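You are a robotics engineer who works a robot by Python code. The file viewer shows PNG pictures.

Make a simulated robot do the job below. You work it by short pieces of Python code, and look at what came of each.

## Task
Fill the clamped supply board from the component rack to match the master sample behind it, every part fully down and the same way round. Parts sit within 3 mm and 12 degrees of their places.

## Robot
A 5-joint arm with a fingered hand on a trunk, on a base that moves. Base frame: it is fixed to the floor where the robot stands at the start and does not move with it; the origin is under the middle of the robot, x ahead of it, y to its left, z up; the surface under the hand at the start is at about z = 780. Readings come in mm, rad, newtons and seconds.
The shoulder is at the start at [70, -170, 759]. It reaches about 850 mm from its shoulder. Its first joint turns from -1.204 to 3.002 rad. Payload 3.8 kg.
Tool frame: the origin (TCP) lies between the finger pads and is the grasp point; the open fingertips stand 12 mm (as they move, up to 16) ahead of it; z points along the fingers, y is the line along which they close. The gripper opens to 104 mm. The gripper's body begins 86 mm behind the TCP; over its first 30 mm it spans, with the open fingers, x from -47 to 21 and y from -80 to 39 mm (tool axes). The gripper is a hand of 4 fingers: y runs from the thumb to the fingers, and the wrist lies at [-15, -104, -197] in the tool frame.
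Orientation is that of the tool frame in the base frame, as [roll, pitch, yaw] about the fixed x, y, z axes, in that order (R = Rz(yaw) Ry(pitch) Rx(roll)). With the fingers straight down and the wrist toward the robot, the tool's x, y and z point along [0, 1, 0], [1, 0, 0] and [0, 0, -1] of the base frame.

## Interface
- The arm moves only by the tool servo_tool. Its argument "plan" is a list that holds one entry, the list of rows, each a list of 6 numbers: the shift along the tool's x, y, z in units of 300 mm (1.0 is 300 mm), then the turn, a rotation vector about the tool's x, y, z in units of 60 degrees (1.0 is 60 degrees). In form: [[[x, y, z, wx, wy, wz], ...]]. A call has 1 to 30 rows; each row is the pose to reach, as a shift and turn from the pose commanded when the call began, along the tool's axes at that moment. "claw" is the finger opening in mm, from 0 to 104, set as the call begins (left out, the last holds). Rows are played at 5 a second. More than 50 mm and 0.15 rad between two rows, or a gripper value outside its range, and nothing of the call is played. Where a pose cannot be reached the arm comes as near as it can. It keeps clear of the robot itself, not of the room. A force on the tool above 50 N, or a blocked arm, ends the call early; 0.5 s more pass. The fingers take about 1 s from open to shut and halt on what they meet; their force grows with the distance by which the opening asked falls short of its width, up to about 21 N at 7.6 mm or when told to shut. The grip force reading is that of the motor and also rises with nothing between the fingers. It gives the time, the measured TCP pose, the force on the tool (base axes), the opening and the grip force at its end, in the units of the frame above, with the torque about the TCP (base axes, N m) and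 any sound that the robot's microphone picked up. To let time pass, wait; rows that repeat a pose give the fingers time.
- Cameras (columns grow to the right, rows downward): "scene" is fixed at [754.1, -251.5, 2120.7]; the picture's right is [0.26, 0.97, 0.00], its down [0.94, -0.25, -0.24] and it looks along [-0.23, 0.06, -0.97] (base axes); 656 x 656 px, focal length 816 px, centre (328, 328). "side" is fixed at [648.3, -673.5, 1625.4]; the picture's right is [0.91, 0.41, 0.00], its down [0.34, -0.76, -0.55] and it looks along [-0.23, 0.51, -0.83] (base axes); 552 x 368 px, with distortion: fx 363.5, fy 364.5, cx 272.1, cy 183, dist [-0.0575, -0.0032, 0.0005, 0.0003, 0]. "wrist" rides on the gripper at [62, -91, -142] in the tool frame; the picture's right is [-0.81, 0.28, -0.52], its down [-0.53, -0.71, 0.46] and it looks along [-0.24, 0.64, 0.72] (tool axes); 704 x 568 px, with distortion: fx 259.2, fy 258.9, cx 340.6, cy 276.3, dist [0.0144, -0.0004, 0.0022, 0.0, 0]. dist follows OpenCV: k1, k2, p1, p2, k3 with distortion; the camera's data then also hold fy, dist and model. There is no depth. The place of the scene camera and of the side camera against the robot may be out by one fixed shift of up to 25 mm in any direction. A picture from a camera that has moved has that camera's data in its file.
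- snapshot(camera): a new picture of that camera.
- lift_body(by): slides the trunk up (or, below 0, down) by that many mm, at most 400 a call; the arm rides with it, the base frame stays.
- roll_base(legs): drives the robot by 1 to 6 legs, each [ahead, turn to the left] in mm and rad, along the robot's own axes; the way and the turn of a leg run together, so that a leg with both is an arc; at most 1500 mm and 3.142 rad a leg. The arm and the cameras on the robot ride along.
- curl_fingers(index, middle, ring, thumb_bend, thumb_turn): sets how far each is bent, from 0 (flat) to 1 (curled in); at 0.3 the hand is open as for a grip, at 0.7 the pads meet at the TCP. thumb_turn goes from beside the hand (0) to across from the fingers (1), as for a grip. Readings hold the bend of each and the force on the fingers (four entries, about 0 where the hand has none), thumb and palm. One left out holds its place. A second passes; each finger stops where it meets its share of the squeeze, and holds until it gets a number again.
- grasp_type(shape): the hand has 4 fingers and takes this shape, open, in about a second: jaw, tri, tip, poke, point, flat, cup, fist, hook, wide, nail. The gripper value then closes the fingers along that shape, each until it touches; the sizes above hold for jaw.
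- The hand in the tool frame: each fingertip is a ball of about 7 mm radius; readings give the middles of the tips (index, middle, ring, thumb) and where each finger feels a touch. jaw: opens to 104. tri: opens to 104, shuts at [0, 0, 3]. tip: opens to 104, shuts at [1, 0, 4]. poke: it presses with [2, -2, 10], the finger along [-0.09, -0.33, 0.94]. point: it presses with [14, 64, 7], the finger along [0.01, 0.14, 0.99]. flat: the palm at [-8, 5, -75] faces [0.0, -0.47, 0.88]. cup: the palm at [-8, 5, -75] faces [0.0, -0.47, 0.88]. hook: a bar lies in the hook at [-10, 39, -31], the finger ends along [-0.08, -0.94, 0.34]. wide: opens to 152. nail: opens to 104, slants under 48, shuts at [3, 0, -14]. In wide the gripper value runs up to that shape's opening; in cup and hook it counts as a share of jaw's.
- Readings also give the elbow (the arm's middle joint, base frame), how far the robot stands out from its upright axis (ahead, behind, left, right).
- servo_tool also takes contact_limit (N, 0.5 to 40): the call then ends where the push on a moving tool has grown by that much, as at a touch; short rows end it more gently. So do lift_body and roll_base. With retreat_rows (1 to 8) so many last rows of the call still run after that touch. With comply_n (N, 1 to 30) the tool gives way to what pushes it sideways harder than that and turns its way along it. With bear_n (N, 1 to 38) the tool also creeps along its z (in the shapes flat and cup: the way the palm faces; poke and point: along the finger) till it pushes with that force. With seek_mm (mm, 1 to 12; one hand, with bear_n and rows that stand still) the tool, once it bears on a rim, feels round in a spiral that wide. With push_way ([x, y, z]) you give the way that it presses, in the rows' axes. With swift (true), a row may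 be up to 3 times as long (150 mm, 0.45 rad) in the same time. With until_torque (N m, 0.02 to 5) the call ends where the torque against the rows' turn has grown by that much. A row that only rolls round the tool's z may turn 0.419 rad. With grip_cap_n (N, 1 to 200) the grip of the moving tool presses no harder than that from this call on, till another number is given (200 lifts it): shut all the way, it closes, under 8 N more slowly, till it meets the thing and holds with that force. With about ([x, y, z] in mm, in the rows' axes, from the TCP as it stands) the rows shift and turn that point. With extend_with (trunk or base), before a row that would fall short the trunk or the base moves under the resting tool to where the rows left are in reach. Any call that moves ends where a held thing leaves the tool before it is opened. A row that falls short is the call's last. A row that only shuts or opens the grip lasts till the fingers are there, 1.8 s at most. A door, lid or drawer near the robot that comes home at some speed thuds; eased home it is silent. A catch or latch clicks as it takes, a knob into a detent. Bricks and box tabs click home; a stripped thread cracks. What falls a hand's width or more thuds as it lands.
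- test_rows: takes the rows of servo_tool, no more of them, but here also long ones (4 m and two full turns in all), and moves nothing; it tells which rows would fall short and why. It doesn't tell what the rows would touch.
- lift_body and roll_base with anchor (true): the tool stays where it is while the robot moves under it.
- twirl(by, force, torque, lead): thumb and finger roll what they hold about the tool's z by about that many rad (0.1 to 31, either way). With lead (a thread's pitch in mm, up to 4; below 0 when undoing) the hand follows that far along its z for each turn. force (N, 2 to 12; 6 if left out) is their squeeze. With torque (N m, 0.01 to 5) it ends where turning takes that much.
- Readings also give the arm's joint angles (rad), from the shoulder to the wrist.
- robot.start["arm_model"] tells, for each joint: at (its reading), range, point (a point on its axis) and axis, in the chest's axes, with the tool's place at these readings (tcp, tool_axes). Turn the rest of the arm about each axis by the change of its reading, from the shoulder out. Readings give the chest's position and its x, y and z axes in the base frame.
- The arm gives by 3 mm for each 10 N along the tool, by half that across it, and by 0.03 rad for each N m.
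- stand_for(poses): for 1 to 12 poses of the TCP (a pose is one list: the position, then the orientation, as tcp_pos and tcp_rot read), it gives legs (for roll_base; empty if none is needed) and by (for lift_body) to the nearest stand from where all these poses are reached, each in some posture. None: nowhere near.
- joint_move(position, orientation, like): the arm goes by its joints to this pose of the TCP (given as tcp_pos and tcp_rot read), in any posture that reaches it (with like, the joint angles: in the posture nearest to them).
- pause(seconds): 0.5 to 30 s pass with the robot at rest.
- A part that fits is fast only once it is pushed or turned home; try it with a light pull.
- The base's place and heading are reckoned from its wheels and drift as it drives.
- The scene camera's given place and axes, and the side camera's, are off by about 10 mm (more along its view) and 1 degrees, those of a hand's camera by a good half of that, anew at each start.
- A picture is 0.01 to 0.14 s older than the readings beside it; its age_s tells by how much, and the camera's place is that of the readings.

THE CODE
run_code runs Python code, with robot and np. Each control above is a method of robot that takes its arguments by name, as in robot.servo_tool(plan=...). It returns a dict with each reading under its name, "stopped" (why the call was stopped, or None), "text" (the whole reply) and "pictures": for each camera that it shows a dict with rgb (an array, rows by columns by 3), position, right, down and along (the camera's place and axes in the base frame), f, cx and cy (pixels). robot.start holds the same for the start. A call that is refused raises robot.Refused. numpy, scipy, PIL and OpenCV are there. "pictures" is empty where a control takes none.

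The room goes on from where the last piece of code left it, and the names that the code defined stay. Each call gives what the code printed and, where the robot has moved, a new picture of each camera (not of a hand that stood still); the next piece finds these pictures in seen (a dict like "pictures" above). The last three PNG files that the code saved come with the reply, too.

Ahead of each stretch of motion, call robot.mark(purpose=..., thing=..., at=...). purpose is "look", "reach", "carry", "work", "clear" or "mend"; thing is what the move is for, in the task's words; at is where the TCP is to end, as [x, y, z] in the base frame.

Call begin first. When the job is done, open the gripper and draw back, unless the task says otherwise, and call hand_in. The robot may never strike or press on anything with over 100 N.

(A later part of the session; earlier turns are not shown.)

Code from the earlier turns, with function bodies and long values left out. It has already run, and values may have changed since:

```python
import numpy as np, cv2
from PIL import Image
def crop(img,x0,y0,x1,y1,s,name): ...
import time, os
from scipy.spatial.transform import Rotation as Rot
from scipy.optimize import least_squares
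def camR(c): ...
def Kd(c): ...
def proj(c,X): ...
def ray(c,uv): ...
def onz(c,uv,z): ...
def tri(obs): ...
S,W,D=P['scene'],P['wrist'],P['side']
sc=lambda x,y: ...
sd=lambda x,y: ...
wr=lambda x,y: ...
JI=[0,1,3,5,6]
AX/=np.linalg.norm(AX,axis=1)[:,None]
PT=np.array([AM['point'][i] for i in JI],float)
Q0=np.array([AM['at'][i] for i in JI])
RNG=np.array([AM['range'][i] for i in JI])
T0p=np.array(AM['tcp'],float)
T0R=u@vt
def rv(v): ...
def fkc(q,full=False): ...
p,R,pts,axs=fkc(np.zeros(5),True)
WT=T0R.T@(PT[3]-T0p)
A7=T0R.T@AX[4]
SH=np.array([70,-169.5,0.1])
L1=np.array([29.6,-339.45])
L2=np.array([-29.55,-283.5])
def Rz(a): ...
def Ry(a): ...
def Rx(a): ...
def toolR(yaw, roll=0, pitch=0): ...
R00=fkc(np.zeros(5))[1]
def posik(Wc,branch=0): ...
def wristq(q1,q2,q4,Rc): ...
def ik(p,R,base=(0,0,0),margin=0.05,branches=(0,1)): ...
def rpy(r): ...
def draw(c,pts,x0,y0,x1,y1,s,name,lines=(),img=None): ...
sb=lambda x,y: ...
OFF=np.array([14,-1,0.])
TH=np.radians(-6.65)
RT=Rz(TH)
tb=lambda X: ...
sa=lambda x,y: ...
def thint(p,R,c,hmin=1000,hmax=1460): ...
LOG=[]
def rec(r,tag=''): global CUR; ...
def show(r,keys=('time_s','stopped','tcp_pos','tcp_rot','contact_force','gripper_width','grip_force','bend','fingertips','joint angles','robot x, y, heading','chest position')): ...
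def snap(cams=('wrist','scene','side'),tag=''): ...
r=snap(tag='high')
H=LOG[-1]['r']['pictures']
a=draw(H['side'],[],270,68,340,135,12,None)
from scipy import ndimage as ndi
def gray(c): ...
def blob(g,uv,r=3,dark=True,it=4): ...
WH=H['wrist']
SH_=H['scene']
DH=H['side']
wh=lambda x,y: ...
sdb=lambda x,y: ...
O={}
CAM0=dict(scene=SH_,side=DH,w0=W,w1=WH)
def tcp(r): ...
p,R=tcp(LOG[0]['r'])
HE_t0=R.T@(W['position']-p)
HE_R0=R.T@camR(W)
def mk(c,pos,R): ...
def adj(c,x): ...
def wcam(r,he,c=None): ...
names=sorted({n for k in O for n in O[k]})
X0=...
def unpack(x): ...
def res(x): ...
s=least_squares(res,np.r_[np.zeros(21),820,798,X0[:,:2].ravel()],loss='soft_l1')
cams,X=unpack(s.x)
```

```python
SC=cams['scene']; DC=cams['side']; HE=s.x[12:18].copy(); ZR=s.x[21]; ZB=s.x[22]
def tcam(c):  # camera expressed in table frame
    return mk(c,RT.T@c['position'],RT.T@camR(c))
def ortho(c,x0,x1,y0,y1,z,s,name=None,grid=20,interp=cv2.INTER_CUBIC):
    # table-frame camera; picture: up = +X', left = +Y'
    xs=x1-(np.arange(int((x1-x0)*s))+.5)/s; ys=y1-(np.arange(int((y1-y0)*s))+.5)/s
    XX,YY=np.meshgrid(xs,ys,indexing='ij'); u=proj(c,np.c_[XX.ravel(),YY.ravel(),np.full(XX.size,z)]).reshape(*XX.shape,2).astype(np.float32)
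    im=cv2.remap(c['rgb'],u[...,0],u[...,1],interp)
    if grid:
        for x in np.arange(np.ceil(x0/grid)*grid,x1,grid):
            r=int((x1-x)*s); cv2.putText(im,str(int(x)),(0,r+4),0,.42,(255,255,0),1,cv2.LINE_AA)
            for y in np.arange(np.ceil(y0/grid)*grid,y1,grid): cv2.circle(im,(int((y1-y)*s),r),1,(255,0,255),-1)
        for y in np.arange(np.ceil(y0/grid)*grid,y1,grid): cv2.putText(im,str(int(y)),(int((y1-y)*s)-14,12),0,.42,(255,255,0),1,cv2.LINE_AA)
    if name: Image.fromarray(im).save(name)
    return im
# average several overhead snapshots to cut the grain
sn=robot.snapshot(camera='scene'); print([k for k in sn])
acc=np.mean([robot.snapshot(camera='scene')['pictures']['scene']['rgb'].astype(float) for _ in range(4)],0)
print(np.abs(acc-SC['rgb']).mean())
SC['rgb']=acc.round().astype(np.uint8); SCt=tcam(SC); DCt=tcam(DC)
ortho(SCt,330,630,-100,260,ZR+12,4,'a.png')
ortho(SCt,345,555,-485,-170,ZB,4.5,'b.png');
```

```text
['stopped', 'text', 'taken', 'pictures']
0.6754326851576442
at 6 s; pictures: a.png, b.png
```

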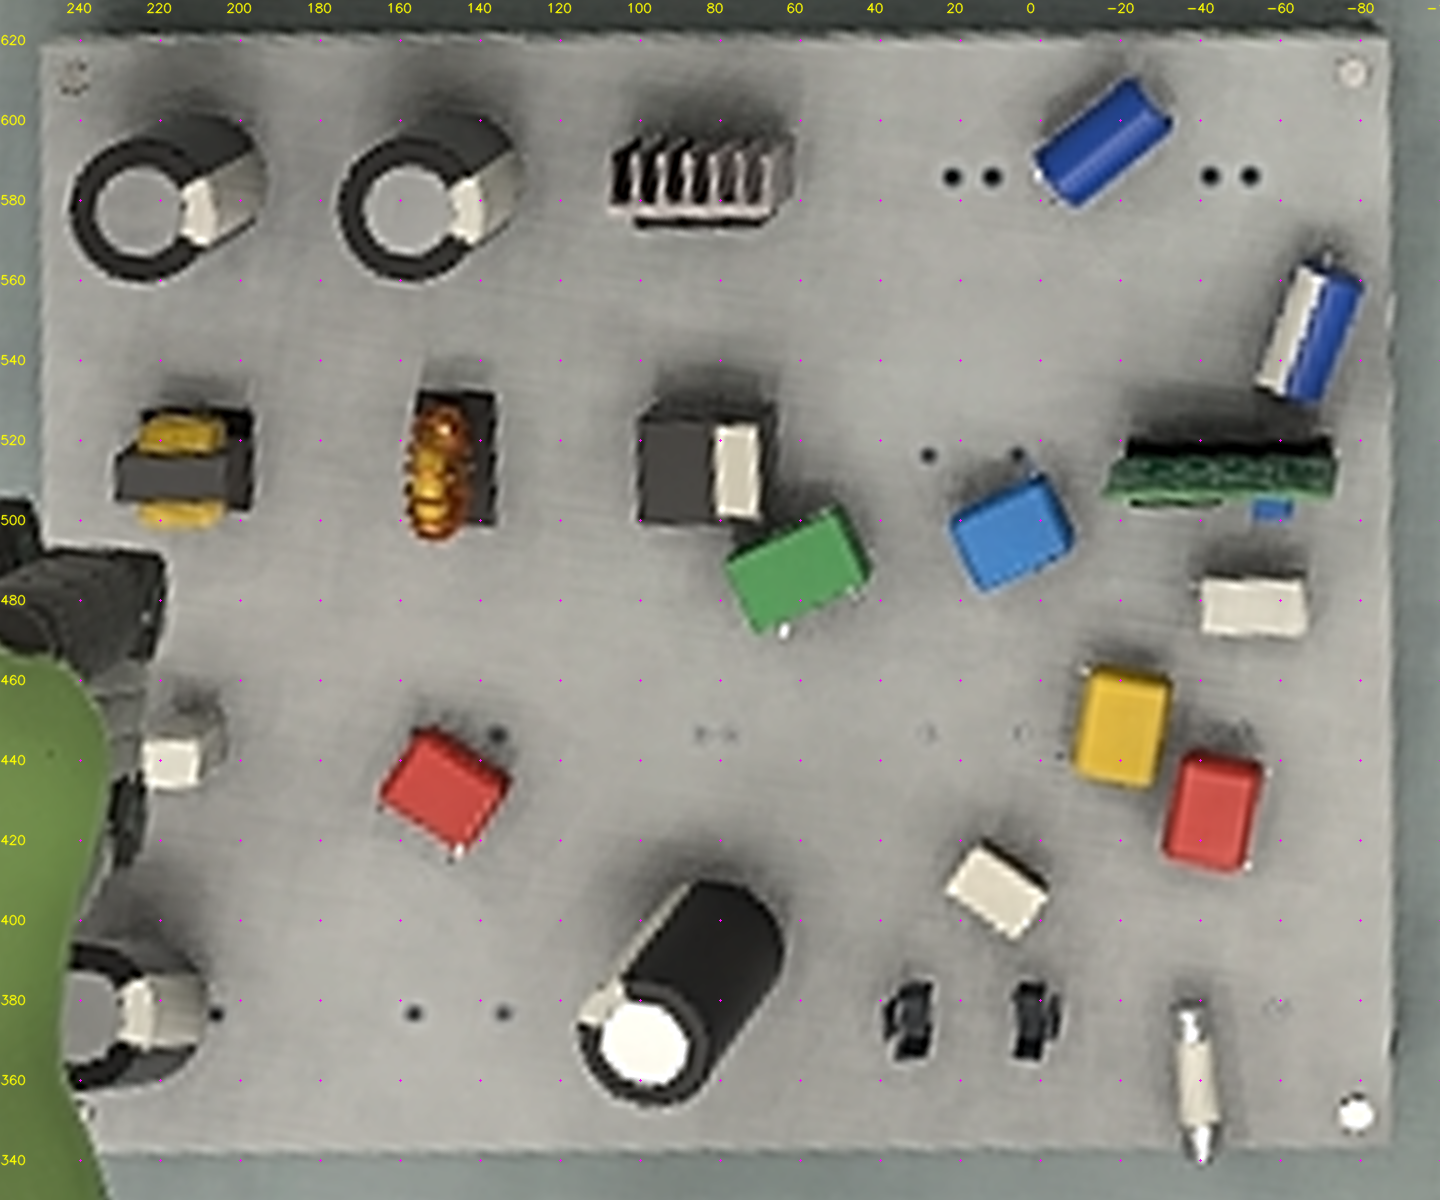

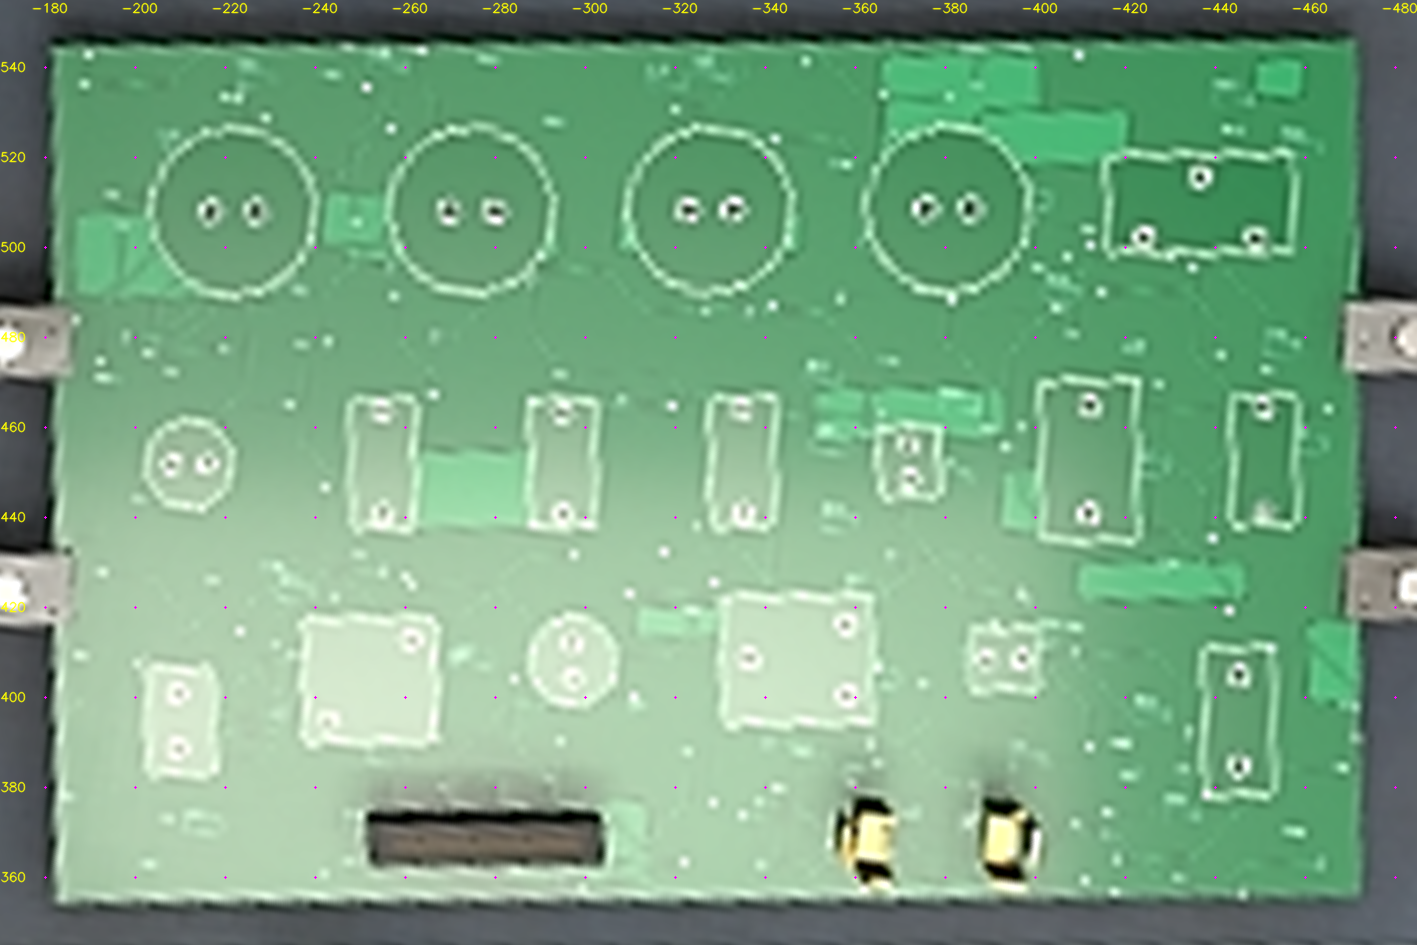

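```python
def fkW(q1,q2,q4):
    wx=L1[0]+L2[0]*np.cos(q4)-L2[1]*np.sin(q4); wz=L1[1]+L2[0]*np.sin(q4)+L2[1]*np.cos(q4)
    f=lambda x,z:np.stack([x*np.cos(q1)-z*np.cos(q2)*np.sin(q1), z*np.sin(q2), x*np.sin(q1)+z*np.cos(q2)*np.cos(q1)],-1)
    return f(wx,wz),f(L1[0]+0*wx,L1[1]+0*wx)
def stands(p,R,hs,ths=np.arange(-60,151,2.5),q1s=np.arange(-0.9,2.4,0.02),bxmax=15,bxmin=-280):
    Wp=np.array(p)+R@WT; a0=R@A7; out=[]
    TH_,Q1,Hh=[a.ravel() for a in np.meshgrid(np.radians(ths),q1s,hs,indexing='ij')]
    c,s_=np.cos(TH_),np.sin(TH_); ax=c*a0[0]+s_*a0[1]; ay=-s_*a0[0]+c*a0[1]; az=a0[2]
    q2=np.arctan(ay/(np.cos(Q1)*az-np.sin(Q1)*ax+1e-12)); q2=np.where(q2<-0.41,q2+np.pi,q2)
    s1,k=np.sin(Q1),np.cos(q2)*np.cos(Q1)
    A=L2[0]*s1+L2[1]*k; B=-L2[1]*s1+L2[0]*k; C=Wp[2]-Hh-SH[2]-L1[0]*s1-L1[1]*k
    m=np.hypot(A,B)+1e-9
    for sg in (1,-1):
        q4=(np.arctan2(B,A)+sg*np.arccos(np.clip(C/m,-1,1)))%(2*np.pi)
        Wc,E=fkW(Q1,q2,q4); Wc=Wc+SH;E=E+SH
        bx=Wp[0]-(c*Wc[:,0]-s_*Wc[:,1]); by=Wp[1]-(s_*Wc[:,0]+c*Wc[:,1])
        ok=(np.abs(C/m)<1)&(q4>0.6)&(q4<2.35)&(q2>-0.3)&(q2<2.4)&(bx<bxmax)&(bx>bxmin)&(E[:,2]+Hh>930)
        ok&=~((Wc[:,0]<260)&(Wc[:,1]>-260))
        i=np.nonzero(ok)[0]
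        if not len(i): continue
        # wrist angles
        Rf=Rot.from_euler('ZYXY'[:3],np.c_[TH_[i],-Q1[i],-q2[i]]).as_matrix()@Rot.from_euler('y',-q4[i][:,None]).as_matrix()
        M=np.transpose(Rf,(0,2,1))@(R@R00.T); q6=np.arctan2(-M[:,0,2],M[:,2,2]); q7=np.arctan2(-M[:,1,0],M[:,1,1])
        g=(np.abs(q6)<1.88)&(np.abs(q7)<2.85)
        out.append(np.c_[bx[i],by[i],TH_[i],Hh[i],Q1[i],q2[i],q4[i],q6,q7][g])
    return np.concatenate(out) if out else np.zeros((0,9))
import matplotlib; matplotlib.use('Agg'); import matplotlib.pyplot as plt
tests=[('place up y0',[452,-335,825],toolR(0)),('place up y90',[452,-335,825],toolR(90)),('place up y-90',[452,-335,825],toolR(-90)),('place up 180',[452,-335,825],toolR(180)),
('place camdown y0',[452,-335,825],toolR(0,-55)),('place ringdown y0',[452,-335,825],toolR(0,35)),('place camdown y180',[452,-335,825],toolR(180,-55)),('place camdown y-90',[408,-297,825],toolR(-90,-55)),
('yel',[448,-20,842],toolR(-8,35)),('redB',[433,149,842],toolR(55,35)),('blue',[496,7,842],toolR(-63,35)),('elA',[546,-67,842],toolR(-104,35)),
('redA',[427,-43,842],toolR(172,35)),('term',[487,60,842],toolR(116,35)),('term c',[487,60,842],toolR(-64,-55)),('capA',[584,213,875],toolR(0))]
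fig,axs=plt.subplots(4,4,figsize=(15,12))
for ax,(nm,p,R) in zip(axs.ravel(),tests):
    o=stands(p,R,np.arange(1000,1470,30.),ths=np.arange(-60,151,5.),q1s=np.arange(-0.9,2.4,0.04))
    ax.scatter(o[:,1],np.degrees(o[:,2]),c=o[:,3],s=4,vmin=1000,vmax=1470,cmap='jet'); ax.set_title(nm); ax.set_xlim(-900,700); ax.set_ylim(-60,150); ax.grid()
plt.tight_layout(); plt.savefig('a.png',dpi=90); plt.close()
```

```text
Traceback (most recent call last):
  File "code16", line 28, in <module>
    import matplotlib; matplotlib.use('Agg'); import matplotlib.pyplot as plt
    ^^^^^^^^^^^^^^^^^
ModuleNotFoundError: No module named 'matplotlib'
at 6 s; pictures: none, as the robot has not moved
```

```python
tests=[('place up y0',[452,-335,825],toolR(0)),('place up y90',[452,-335,825],toolR(90)),('place up y-90',[452,-335,825],toolR(-90)),('place up 180',[452,-335,825],toolR(180)),
('place camdown y0',[452,-335,825],toolR(0,-55)),('place ringdown y0',[452,-335,825],toolR(0,35)),('place camdown y180',[452,-335,825],toolR(180,-55)),('place camdown y-90',[408,-297,825],toolR(-90,-55)),
('yel',[448,-20,842],toolR(-8,35)),('redB',[433,149,842],toolR(55,35)),('blue',[496,7,842],toolR(-63,35)),('elA',[546,-67,842],toolR(-104,35)),
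('redA',[427,-43,842],toolR(172,35)),('term',[487,60,842],toolR(116,35)),('term c',[487,60,842],toolR(-64,-55)),('capA',[584,213,875],toolR(0))]
def standplot(tests,name):
    n=(len(tests)+3)//4; im=np.full((n*240,1600,3),255,np.uint8)
    for k,(nm,p,R) in enumerate(tests):
        ox,oy=400*(k%4),240*(k//4); f=lambda y,t:(int(ox+(y+900)/4),int(oy+225-(t+60)))
        for y in range(-800,701,200): cv2.line(im,f(y,-60),f(y,150),(220,220,220)); cv2.putText(im,str(y),(f(y,0)[0]-14,oy+237),0,.35,(0,0,0))
        for t in range(-60,151,30): cv2.line(im,f(-900,t),f(690,t),(220,220,220)); cv2.putText(im,str(t),f(-900,t),0,.35,(0,0,0))
        o=stands(p,R,np.arange(1000,1470,30.),ths=np.arange(-60,151,5.),q1s=np.arange(-0.9,2.4,0.04))
        for r in o:
            u=(r[3]-1000)/470; cv2.circle(im,f(r[1],np.degrees(r[2])+u*3),1,(int(255*u),int(200*(1-abs(2*u-1))),int(255*(1-u))),-1)
        cv2.putText(im,nm,(ox+40,oy+14),0,.5,(0,0,0),1)
    Image.fromarray(im).save(name)
standplot(tests,'a.png')
```

```text
at 6 s; pictures: a.png
```

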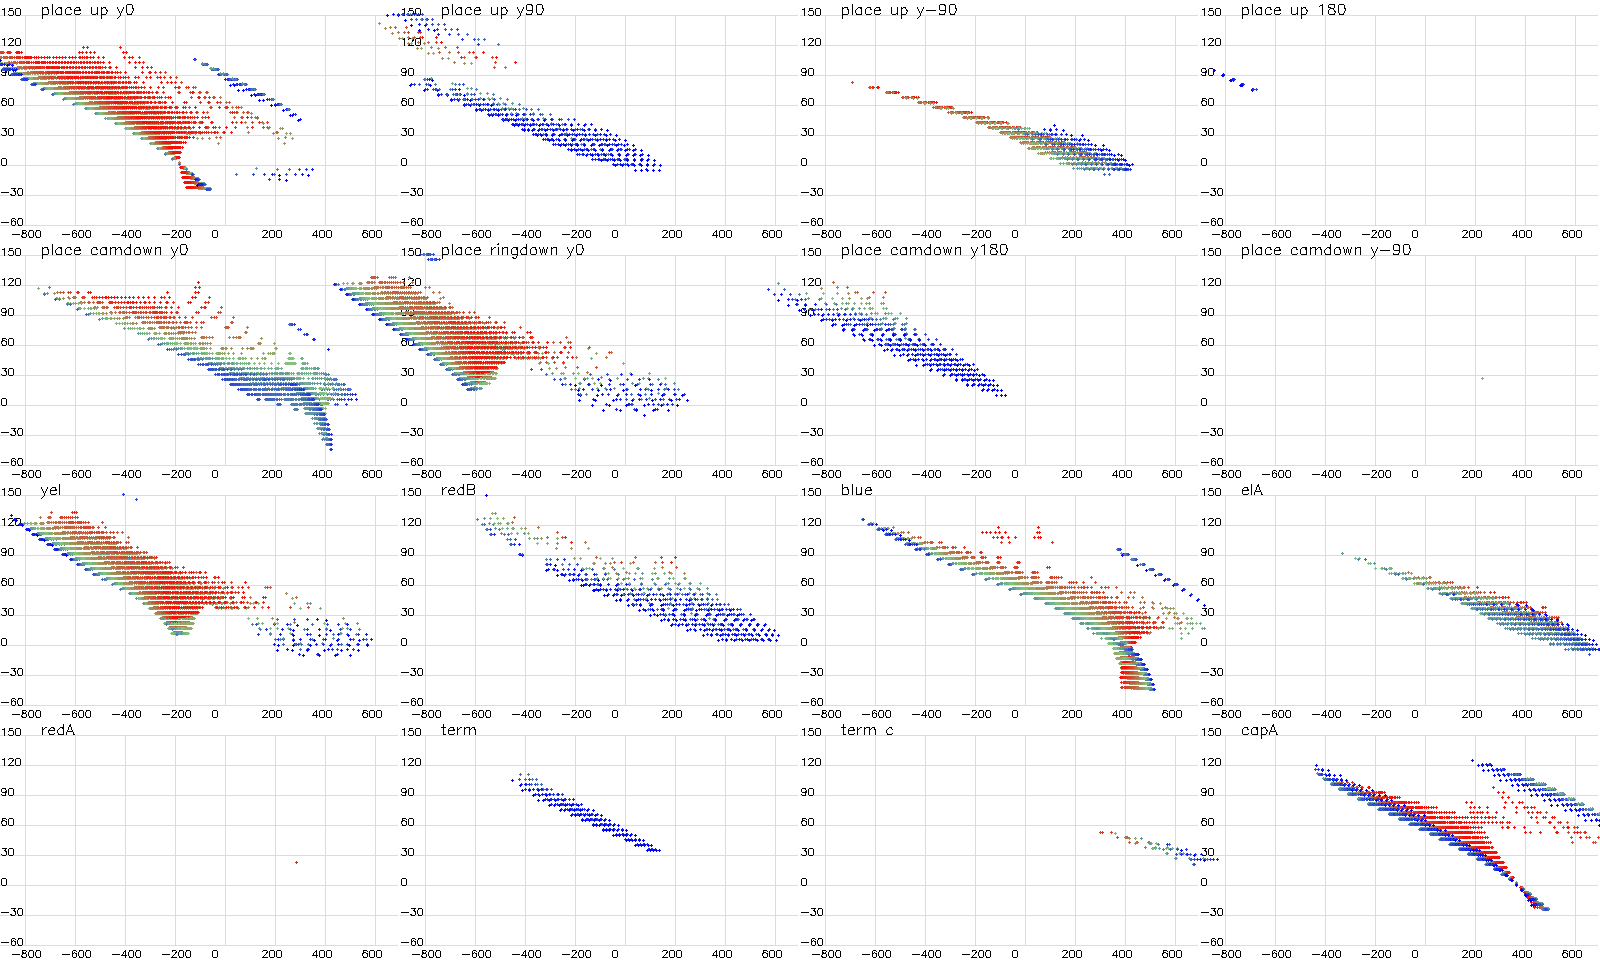

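```python
lib=r'''
def T4(p,R):
    T=np.eye(4);T[:3,:3]=R;T[:3,3]=p;return T
inv=np.linalg.inv
def planar(x,y,a): return T4([x,y,0],Rz(a))
def FK(q,b,h):
    p,R=fkc(q); return planar(*b)@T4(p+[0,0,h],R)
def vfk(Q):
    # vectorised: returns tcp,R,points,axes in chest frame
    n=len(Q);R=np.tile(np.eye(3),(n,1,1));t=np.zeros((n,3));pts=[];axs=[]
    for i in range(5):
        pts.append(R@PT[i]+t);axs.append(R@AX[i])
        Ri=Rot.from_rotvec(np.outer(Q[:,i]-Q0[i],AX[i])).as_matrix(); ti=PT[i]-Ri@PT[i]
        t=np.einsum('nij,nj->ni',R,ti)+t;R=R@Ri
    return R@T0p+t,R@T0R,np.stack(pts,1),np.stack(axs,1)
def kappa(Q):
    p,R,pts,axs=vfk(np.atleast_2d(Q)); J=np.concatenate([np.cross(axs,p[:,None]-pts)/300,axs],2)
    u,s_,vt=np.linalg.svd(J); nv=vt[:,5]; m=np.linalg.norm(nv[:,3:],axis=1)+1e-9
    return np.linalg.norm(nv[:,:3],axis=1)/300/m,np.abs(nv[:,2])/300/m,s_[:,4]
def postcost(o):
    k,kz,sm=kappa(o[:,4:9]); P_=lambda v:np.clip(v,0,None)
    return (P_(k-0.002)*700+kz*350+P_(0.25-sm)*8+P_(-0.1-o[:,4])*1.5+P_(o[:,5]-1.5)*1.5+P_(np.abs(o[:,7])-1.65)*4+P_(0.85-o[:,6])*3+P_(o[:,6]-2.15)*4+P_(np.abs(o[:,8])-2.5)*3+P_(-0.15-o[:,5])*6+P_(o[:,0]+5)/40+P_(-200-o[:,0])/100)
def movecost(A,B):
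    d=B[None,:,:2]-A[:,None,:2]; tm=(A[:,None,2]+B[None,:,2])/2; c,s_=np.cos(tm),np.sin(tm)
    al=c*d[...,0]+s_*d[...,1]; la=-s_*d[...,0]+c*d[...,1]; dh=np.abs(B[None,:,3]-A[:,None,3])
    return np.abs(al)/300+np.abs(la)/25+np.abs(B[None,:,2]-A[:,None,2])*1.2+dh/200+0.4*(dh>8)+np.abs(B[None,:,4:9]-A[:,None,4:9]).max(-1)*0.35
def cands(alts,hs,n=1500,**kw):
    o=[]
    for k,(p,R) in enumerate(alts):
        a=stands(p,R,hs,**kw); o.append(np.c_[a,np.full(len(a),k)])
    o=np.concatenate(o)
    if not len(o): return o,np.zeros(0)
    pc=postcost(o); i=np.nonzero(pc<pc.min()+2.0)[0]
    if len(i)>n: i=np.random.default_rng(0).choice(i,n,replace=False)
    return o[i],pc[i]
def togo(seq,hs):
    V=None;nx=None
    for alts in seq[::-1]:
        o,pc=cands(alts,hs); V=pc if V is None else pc+(movecost(o,nx)+V[None]).min(1); nx=o
    return nx,V
def arc(b,d,t):
    ch=d*(np.sinc(t/2/np.pi)); return np.array([b[0]+ch*np.cos(b[2]+t/2),b[1]+ch*np.sin(b[2]+t/2),b[2]+t])
def wik(T,b,h,q0,pt=(0,0,0),w=(60,60,60)):
    # nearest 5-joint pose: point pt (tool frame) exact, turn about world x,y,z weighted
    pt=np.r_[pt,1.]
    def f(q):
        F=FK(q,b,h); return np.r_[((F-T)@pt)[:3]*20,Rot.from_matrix(F[:3,:3]@T[:3,:3].T).as_rotvec()*w]
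    s_=least_squares(f,np.clip(q0,RNG[:,0]+1e-3,RNG[:,1]-1e-3),bounds=(RNG[:,0],RNG[:,1]),xtol=1e-10,ftol=1e-10)
    return s_.x,s_.fun[:3]/20,np.degrees(s_.fun[3:]/w)
def exact(T,b0,h,q0,d,t,freeh=False):
    def f(x):
        F=FK(x[:5],arc(b0,x[5]*300,x[6]),h+x[7]*300*freeh); return np.r_[(F-T)[:3,3],Rot.from_matrix(F[:3,:3]@T[:3,:3].T).as_rotvec()*300,(x[5]-d/300)*(1 if d else 300),(x[6]-t)*(1 if (t or not freeh) else 300),x[7]]
    s_=least_squares(f,np.r_[q0,d/300,t,0]); x=s_.x
    return np.r_[arc(b0,x[5]*300,x[6]),h+x[7]*300*freeh,x[:5]],x[5]*300,x[6],np.abs(s_.fun[:6]).max()
def planstand(st,alts,nxt=(),hs=None,top=4,verbose=True):
    # st: bx,by,th,h,q ; one arc leg (and a trunk move if it pays)
    if hs is None: hs=np.array([h for h in st[3]+np.arange(-12,13)*40. if 1000<h<1465])
    o=[]
    for k,(p,R) in enumerate(alts):
        a=stands(p,R,hs,ths=np.degrees(st[2])+np.arange(-100,101,2.),q1s=np.arange(-0.9,2.4,0.012)); o.append(np.c_[a,np.full(len(a),k)])
    o=np.concatenate(o)
    d=o[:,:2]-st[:2]; tm=(o[:,2]+st[2])/2; al=np.cos(tm)*d[:,0]+np.sin(tm)*d[:,1]; la=-np.sin(tm)*d[:,0]+np.cos(tm)*d[:,1]
    g=np.abs(la)<4; o=o[g];al=al[g]
    if not len(o): print('no single-leg stand'); return []
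    c=postcost(o)+movecost(st[None],o)[0]-np.abs(la[g])/25
    if len(nxt):
        nx,V=togo(list(nxt),hs); c=c+(movecost(o,nx)+V[None]).min(1)
    out=[]
    for i in np.argsort(c):
        if any(abs(o[i,3]-u['st'][3])<1 and abs(o[i,2]-u['st'][2])<0.15 and o[i,9]==u['alt'] for u in out): continue
        T=T4(*alts[int(o[i,9])]); s2,dd,tt,e=exact(T,st[:3],o[i,3],o[i,4:9],al[i] if abs(al[i])>25 else 0,o[i,2]-st[2])
        out.append(dict(st=s2,leg=(dd,tt),alt=int(o[i,9]),T=T,c=c[i]))
        k=kappa(s2[4:9])
        if verbose: print(f"c={c[i]:.2f} alt{int(o[i,9])} leg {dd:.0f},{np.degrees(tt):.1f} base {s2[0]:.0f},{s2[1]:.0f},{np.degrees(s2[2]):.0f} h {s2[3]:.0f} q",s2[4:9].round(2),f"k {k[0][0]*1e3:.1f} kz {k[1][0]*1e3:.1f} e {e:.2f}")
        if len(out)>=top: break
    return out
'''
open('lib1.py','w').write(lib); exec(lib)
T_WO=planar(0,0,-TH); STATION=0
def state():
    b=CUR['robot x, y, heading']; B=T_WO@planar(CUR['chest position'][0],CUR['chest position'][1],b[2])
    return np.r_[B[0,3],B[1,3],np.arctan2(B[1,0],B[0,0]),CUR['chest position'][2],np.array(CUR['joint angles'])[JI]]
st=state(); print(st)
t0=time.time()
fz=[([360,-39,845],toolR(95)),([360,-39,845],toolR(-85))]
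pl=planstand(st,fz,[[([368,-378,823],toolR(0))],[([448,-20,842],toolR(-8,35))],[([452,-450,825],toolR(0,-55))]],top=8)
print(time.time()-t0)
```

```text
[  -0.233    0.275    0.118 1157.6      2.22    -0.278    0.298   -1.871    0.278]
c=11.82 alt1 leg -164,53.7 base -132,-87,60 h 1438 q [-0.03  0.4   1.39 -1.88  2.44] k 1.7 kz 0.8 e 0.00
c=12.15 alt1 leg -265,55.2 base -211,-144,62 h 1398 q [ 0.24  0.46  1.14 -1.89  2.34] k 1.8 kz 0.8 e 0.00
c=14.20 alt1 leg -339,58.7 base -263,-191,65 h 1358 q [ 0.43  0.53  0.93 -1.88  2.27] k 2.1 kz 0.8 e 0.00
c=18.16 alt0 leg -456,92.8 base -245,-326,100 h 1358 q [-0.91  1.2   1.    0.52  1.26] k 5.3 kz 4.0 e 0.00
c=18.25 alt0 leg -239,29.7 base -220,-87,36 h 1038 q [-0.6   2.33  1.74  0.61  1.58] k 6.2 kz 1.6 e 0.00
c=18.33 alt0 leg -242,31.6 base -221,-91,38 h 1078 q [-0.67  2.27  1.74  0.54  1.52] k 6.5 kz 2.5 e 0.00
c=18.62 alt0 leg -500,92.2 base -271,-357,99 h 1318 q [-0.92  1.31  0.95  0.58  1.37] k 5.7 kz 4.0 e 0.00
c=18.69 alt0 leg -241,33.8 base -217,-95,41 h 1118 q [-0.74  2.19  1.75  0.46  1.46] k 7.2 kz 3.4 e 0.00
5.5482892990112305
at 6 s; pictures: none, as the robot has not moved
```

```python
lib=r'''
def caps2sph(chain,step=5):
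    o=[]
    for a,b in zip(chain[:-1],chain[1:]):
        a=np.array(a,float);b=np.array(b,float);n=max(2,int(np.linalg.norm(a[:3]-b[:3])/step)+1); o+=list(np.linspace(a,b,n))
    return np.array(o)
def handsph(w):
    d=w/2
    return dict(
     index=caps2sph([(0,7+d,3,7),(2,19+.8*d,-14,8),(4,32+.5*d,-38,9),(8,30,-78,11)]),
     thumb=caps2sph([(0,-7-d,3,7),(0,-21-.8*d,-20,9),(0,-36-.5*d,-50,12),(-2,-50,-100,20)]),
     middle=caps2sph([(-10,30,-76,10),(-9,22,-29,9),(-9,-4,-45,7)]),
     ring=caps2sph([(-29,27,-78,10),(-27,19,-36,9),(-26,-6,-54,7)]),
     palm=np.r_[caps2sph([(6,22,-92,17),(4,-50,-135,20)],10),caps2sph([(-31,22,-92,17),(-31,-50,-135,20)],10),caps2sph([(-15,-66,-148,44),(-15,-104,-197,50)],15)],
     cam=np.r_[caps2sph([(64,-95,-147,17),(68,-106,-159,17)]),caps2sph([(66,-100,-153,8),(20,-72,-152,8)])])
def sdist(X,ob):
    kind,T,dim=ob; q=(X-T[:3,3])@T[:3,:3]   # origin at the bottom middle
    dz=np.abs(q[:,2]-dim[2]/2)-dim[2]/2
    d=np.c_[np.abs(q[:,0])-dim[0]/2,np.abs(q[:,1])-dim[1]/2,dz] if kind=='b' else np.c_[np.hypot(q[:,0],q[:,1])-dim[0]/2,dz]
    return np.linalg.norm(np.clip(d,0,None),axis=1)+np.minimum(d.max(1),0)
def box(x,y,z,a,dim,kind='b'): return (kind,T4([x,y,z],Rz(np.radians(a))),np.array(dim,float))
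def clear(T,w,obs,skip=(),lim=4,extra=None):
    out=[]; hs=handsph(w)
    if extra is not None: hs['held']=extra
    for hn,s_ in hs.items():
        X=s_[:,:3]@T[:3,:3].T+T[:3,3]
        for n,ob in obs.items():
            if n in skip: continue
            d=(sdist(X,ob)-s_[:,3]).min()
            if d<lim: out.append((round(d,1),hn,n))
    return sorted(out)
def armclear(q,b,h,obs):
    p,R,pts,ax=fkc(q,True); B=planar(*b); s_=caps2sph([(*pts[1],65),(*pts[2],60),(*pts[3],52)],25)
    X=(s_[:,:3]+[0,0,h])@B[:3,:3].T+B[:3,3]
    return min((round((sdist(X,ob)-s_[:,3]).min()),n) for n,ob in obs.items())
def timed(Qd,vmax=42,wmax=0.13,acc=14,vend=None,jmax=0.2):
    # Qd: dense joint path -> rows with eased speed
    p,R,_,_=vfk(Qd); dp=np.linalg.norm(np.diff(p,axis=0),axis=1); da=Rot.from_matrix(np.transpose(R[:-1],(0,2,1))@R[1:]).magnitude()
    ds=np.maximum.reduce([dp,da*vmax/wmax,np.abs(np.diff(Qd,axis=0)).max(1)*vmax/jmax])+1e-9; s_=np.r_[0,np.cumsum(ds)]; Ltot=s_[-1]
    g=np.linspace(0,Ltot,2001); gm=(g[1:]+g[:-1])/2; a2=acc if vend is None else vend
    v=np.minimum.reduce([np.full(2000,vmax),np.sqrt(2*acc*gm),np.sqrt(2*a2*(Ltot-gm))]); t=np.r_[0,np.cumsum(np.diff(g)/v)]
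    n=max(1,int(np.ceil(t[-1]))); sk=np.interp(np.arange(1,n+1)*t[-1]/n,t,g)
    return np.stack([np.interp(sk,s_,Qd[:,j]) for j in range(5)],1)
def blend(Qs,r=0.45,n=60):
    Qs=[np.array(q,float) for q in Qs]; out=[Qs[0]]; cur=Qs[0]
    p=vfk(np.array(Qs))[0]
    for i in range(1,len(Qs)-1):
        la=np.linalg.norm(p[i]-p[i-1])+60*np.abs(Qs[i]-Qs[i-1]).max(); lb=np.linalg.norm(p[i+1]-p[i])+60*np.abs(Qs[i+1]-Qs[i]).max(); m=r*min(la,lb)
        a=Qs[i]+(Qs[i-1]-Qs[i])*m/la; c=Qs[i]+(Qs[i+1]-Qs[i])*min(0.5,2*m/lb) if lb>la else Qs[i]+(Qs[i+1]-Qs[i])*m/lb
        out+=list(np.linspace(cur,a,n)[1:]); u=np.linspace(0,1,n)[1:,None]; out+=list((1-u)**2*a+2*u*(1-u)*Qs[i]+u*u*c); cur=c
    out+=list(np.linspace(cur,Qs[-1],n)[1:]); return np.array(out)
def rows_of(q0,Qr):
    p0,R0=fkc(q0); p,R,_,_=vfk(np.atleast_2d(Qr))
    return np.c_[(p-p0)@R0/300,Rot.from_matrix(R0.T@R).as_rotvec()/(np.pi/3)]
def checkpath(Qr,b,h,w,obs,skip=(),extra=None,lim=6):
    worst={}
    for k,q in enumerate(Qr):
        for d,hn,n in clear(FK(q,b,h),w,obs,skip,lim,extra):
            if (hn,n) not in worst or d<worst[(hn,n)][0]: worst[(hn,n)]=(float(d),k)
    return worst,min(armclear(q,b,h,obs) for q in Qr)
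HE0=T4(HE_t0,HE_R0)
def look(tag='',cams=()):
    global VIEW
    c=robot.snapshot(camera='wrist')['pictures']['wrist']
    To=T4(c['position'],camR(c))@inv(HE0)
    VIEW=dict(tag=tag,c=c,To=To,station=STATION,tips=np.array(CUR['fingertips']),w=CUR['gripper_width'],q=np.array(CUR['joint angles'])[JI],st=state(),Two=T_WO.copy(),i=len(VIEWS))
    for k in cams: VIEW[k]=robot.snapshot(camera=k)['pictures'][k]
    VIEWS.append(VIEW); return VIEW
def tcpw(v=None): v=v or VIEW; return (T_WO if v['station']==STATION else TWO[v['station']])@v['To']
def HEM(he=None):
    he=HE if he is None else he; return T4(HE_t0+he[:3],rv(he[3:6]*1e-3)@HE_R0)
def vcam(v=None):
    v=v or VIEW; T=tcpw(v)@HEM(); return mk(v['c'],T[:3,3],T[:3,:3])
def hcam(v=None):
    v=v or VIEW; T=HEM(); return mk(v['c'],T[:3,3],T[:3,:3])
def brief(r=None):
    r=r or CUR; T=T_WO@T4(r['tcp_pos'],rpy(r['tcp_rot']))
    print(f"t={r['time_s']} stop={r['stopped']} tcp",T[:3,3].round(1),'F',r['contact_force'],'w',r['gripper_width'],'g',r['grip_force'],'h',r['chest position'][2],'q',np.array(r['joint angles'])[JI].round(2),r.get('sound',''))
def servo(rows,**kw):
    global CUR
    CUR=robot.servo_tool(plan=[np.round(rows,6).tolist()],**kw); brief(); return CUR
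def play(Qr,**kw):
    return servo(rows_of(state()[4:],Qr),**kw)
def lift(by,**kw):
    global CUR
    CUR=robot.lift_body(by=float(by),**kw); brief(); return CUR
def drive(legs,**kw):
    global CUR,STATION
    TWO[STATION]=T_WO.copy(); CUR=robot.roll_base(legs=[[float(a),float(b)] for a,b in legs],**kw); STATION+=1; brief(); print('base',state()[:2].round(1),np.degrees(state()[2]).round(2)); return CUR
def mark(purpose,thing,p): robot.mark(purpose=purpose,thing=thing,at=[float(round(v,1)) for v in (inv(T_WO)@np.r_[p[:3],1])[:3]])
def shifted(T,d): T=T.copy();T[:3,3]+=d;return T
def goalq(T,pt=(0,0,0),w=(60,60,60),q0=None,quiet=False):
    # joints that bring the measured TCP to T (world), model error taken out at the present pose
    st=state(); F=FK(st[4:],st[:3],st[3]); M=tcpw()
    G=T4(T[:3,3]+F[:3,3]-M[:3,3],F[:3,:3]@M[:3,:3].T@T[:3,:3])
    q,e,a=wik(G,st[:3],st[3],st[4:] if q0 is None else q0,pt,w)
    if not quiet: print('goal err',e.round(1),'deg',a.round(1),'q',q.round(2))
    return q
'''
open('lib2.py','w').write(lib); exec(lib)
VIEWS=[];TWO={}
# the two views so far
for L in (LOG[0],LOG[-1]):
    c=L['r']['pictures']['wrist']; VIEWS.append(dict(tag=L['tag'],c=c,To=T4(c['position'],camR(c))@inv(HE0),station=0,tips=np.array(L['r']['fingertips']),i=len(VIEWS)))
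OBS=dict(table=box(604,-100,740,0,(600,2400,50)),rack=box(479.5,83.5,795,0,(280,340,ZR-795)),board=box(450.5,-327,790,0,(190,290,ZB-790)),wall=box(950,0,0,0,(100,3000,2500)),master=box(770,-250,790,0,(230,330,130)),
 socket=box(368,-277.5,ZB,0,(10,52,12)),clip1=box(368,-362,ZB,0,(16,10,17)),clip2=box(368,-393,ZB,0,(16,10,17)),
 clampa=box(480,-176,ZB,0,(16,22,8)),clampb=box(424,-176,ZB,0,(16,22,8)),clampc=box(480,-478,ZB,0,(16,22,8)),clampd=box(424,-478,ZB,0,(16,22,8)),
 rclip1=box(373,3,ZR,0,(16,10,17)),rclip2=box(373,33,ZR,0,(16,10,17)),
 capA=box(584,213,ZR,0,(36,36,57),'c'),capB=box(584,148,ZR,0,(36,36,57),'c'),capC=box(378,226,ZR,0,(46,46,65),'c'),capD=box(383,87,ZR,0,(48,48,65),'c'),
 sink=box(584,83,ZR,0,(20,41,38)),card=box(513,-47,ZR,0,(14,56,42)),relay=box(513,83,ZR,0,(26,31,24)),choke=box(513,148,ZR,0,(34,20,36)),trafo=box(513,213,ZR,0,(27,28,30)),whS=box(442,214,ZR,0,(14,14,28)),
 redA=box(427,-43,ZR,-98,(21,28,13)),yel=box(448,-20,ZR,82,(21,28,13)),redB=box(433,149,ZR,145,(21,28,13)),blue=box(496,7,ZR,27,(21,28,13)),term=box(487,60,ZR,-154,(21,31,14)),whL=box(478.5,-53,ZR,90,(27,14,14)),conn=box(407,11,ZR,145,(16,23,14)),elA=box(546,-67,ZR,-14,(33,17,17)),elB=box(594,-15,ZR,130,(33,17,17)),fuse=box(360,-39,ZR,5,(39,9,9)))
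pn=pl[0]; s2=pn['st']
qh,e,a=wik(shifted(pn['T'],[0,0,70]),s2[:3],s2[3],s2[4:]); print(qh,e,a)
qh2,e,a=wik(shifted(pn['T'],[0,0,200]),s2[:3],s2[3],qh,w=(10,10,10)); print(qh2,e,a)
Qr=timed(blend([st[4:],qh2,qh]),vmax=48,wmax=.145); print(len(Qr))
for q in Qr[::3]:
    F=FK(q,s2[:3],s2[3]); print(F[:3,3].round(),F[:3,2].round(2),kappa(q)[2].round(2))
print(checkpath(Qr,s2[:3],s2[3],30,OBS,lim=30)); print(clear(pn['T'],22,OBS,('fuse',),lim=15))
```

```text
[-0.167  0.473  1.775 -2.007  2.474] [ 0.001 -0.    -0.006] [ 3.3   -6.993  5.193]
[-0.443  0.734  2.362 -2.007  2.69 ] [ 0. -0. -0.] [ 14.689 -25.537  17.282]
28
[ 155.  443. 1663.] [-0.02  0.   -1.  ] [0.11]
[ 218.  473. 1593.] [-0.22  0.07 -0.97] [0.12]
[ 301.  483. 1478.] [-0.38  0.19 -0.9 ] [0.19]
[ 369.  455. 1356.] [-0.41  0.32 -0.85] [0.28]
[ 419.  392. 1238.] [-0.32  0.42 -0.85] [0.36]
[ 446.  295. 1136.] [-0.15  0.46 -0.88] [0.45]
[ 446.  172. 1064.] [ 0.07  0.41 -0.91] [0.53]
[ 408.   38. 1036.] [ 0.29  0.33 -0.9 ] [0.48]
[374. -45. 971.] [ 0.27  0.15 -0.95] [0.51]
[360. -39. 915.] [ 0.12  0.06 -0.99] [0.53]
({}, (171, 'capD'))
[(np.float64(0.3), 'index', 'rack'), (np.float64(0.3), 'thumb', 'rack'), (np.float64(6.3), 'thumb', 'rclip1')]
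at 6 s; pictures: none, as the robot has not moved
```

```python
mark('reach','fuse',pn['T'][:3,3])
lift(s2[3]-state()[3]); drive([pn['leg']]); look('after drive')
st=state()
qh2,e,a=wik(shifted(pn['T'],[0,0,150]),st[:3],st[3],qh,w=(10,10,10)); qh2[3]=max(qh2[3],-1.97)
Qr=timed(blend([st[4:],qh2]),vmax=48,wmax=.145); print(len(Qr),checkpath(Qr,st[:3],st[3],30,OBS,lim=30))
play(Qr,claw=30); look('over rack',('scene','side'))
F=FK(state()[4:],state()[:3],state()[3]); print(qh2,state()[4:],'model',F[:3,3],'meas',tcpw()[:3,3],Rot.from_matrix(F[:3,:3].T@tcpw()[:3,:3]).as_rotvec())
```

```text
t=9.8 stop=None tcp [ 591.8   84.9 1667.3] F [0.0, -0.6, -0.3] w 104.0 g 0.0 h 1438.3 q [ 2.22 -0.28  0.3  -1.87  0.28] 
t=13.1 stop=None tcp [ 163.2  438.6 1667.7] F [-0.9, -1.4, -0.6] w 104.0 g 0.1 h 1438.5 q [ 2.22 -0.28  0.3  -1.87  0.28] 
base [-126.   -85.2] 59.59
26 ({}, (242, 'capD'))
t=18.8 stop=None tcp [363.2 -30.8 994.9] F [0.6, 0.2, -0.4] w 25.7 g 0.1 h 1438.5 q [-0.35  0.6   2.19 -1.97  2.57] 
[-0.349  0.598  2.184 -1.97   2.574] [-0.349  0.599  2.187 -1.972  2.571] model [362.941 -30.791 995.539] meas [363.288 -29.818 995.941] [0.001 0.001 0.003]
at 19 s; pictures: scene, wrist, side
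```

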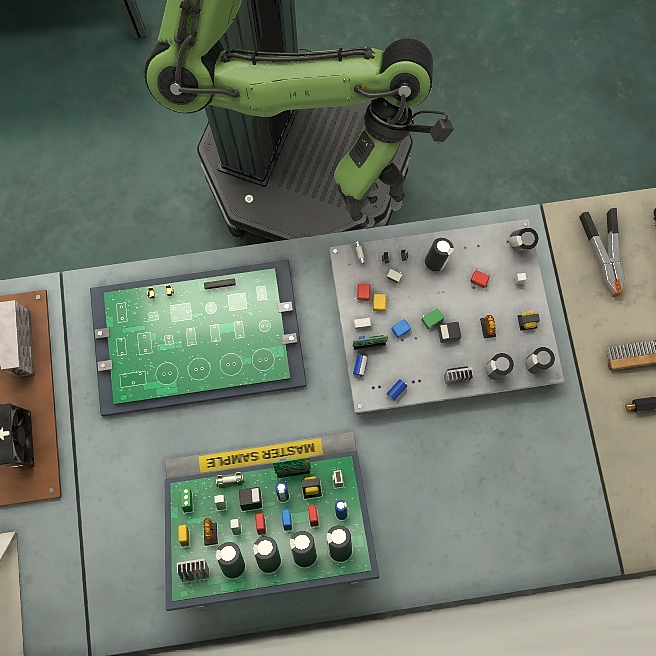

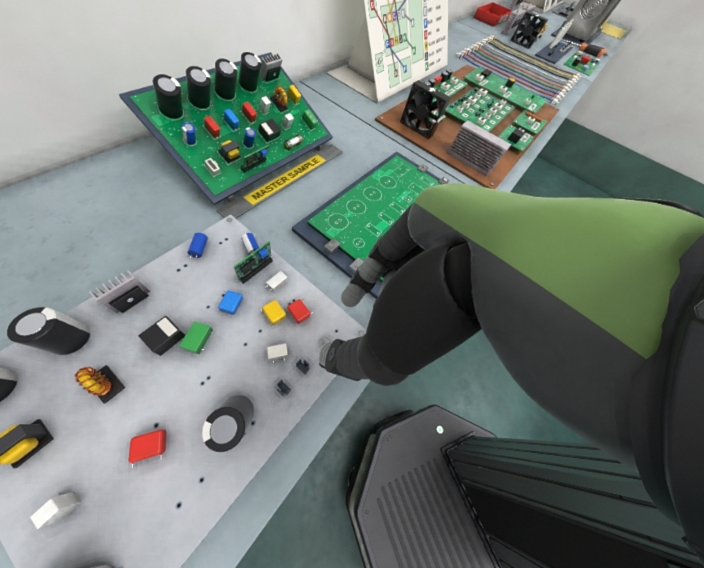

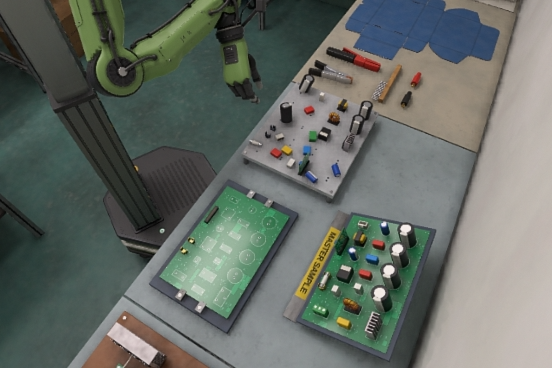

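```python
crop(VIEW['c']['rgb'],110,40,350,220,6,'a.png')
crop(VIEW['c']['rgb'],120,205,380,425,5.5,'b.png')
print(CUR['fingertips'],CUR['bend'])
```

```text
[[-0.5, 21.8, 4.3], [-9.2, -4.5, -46.6], [-26.3, -6.2, -55.2], [0.0, -23.2, 2.9]] [0.58, 0.93, 0.95, 0.6, 1.0]
at 19 s; pictures: a.png, b.png
```

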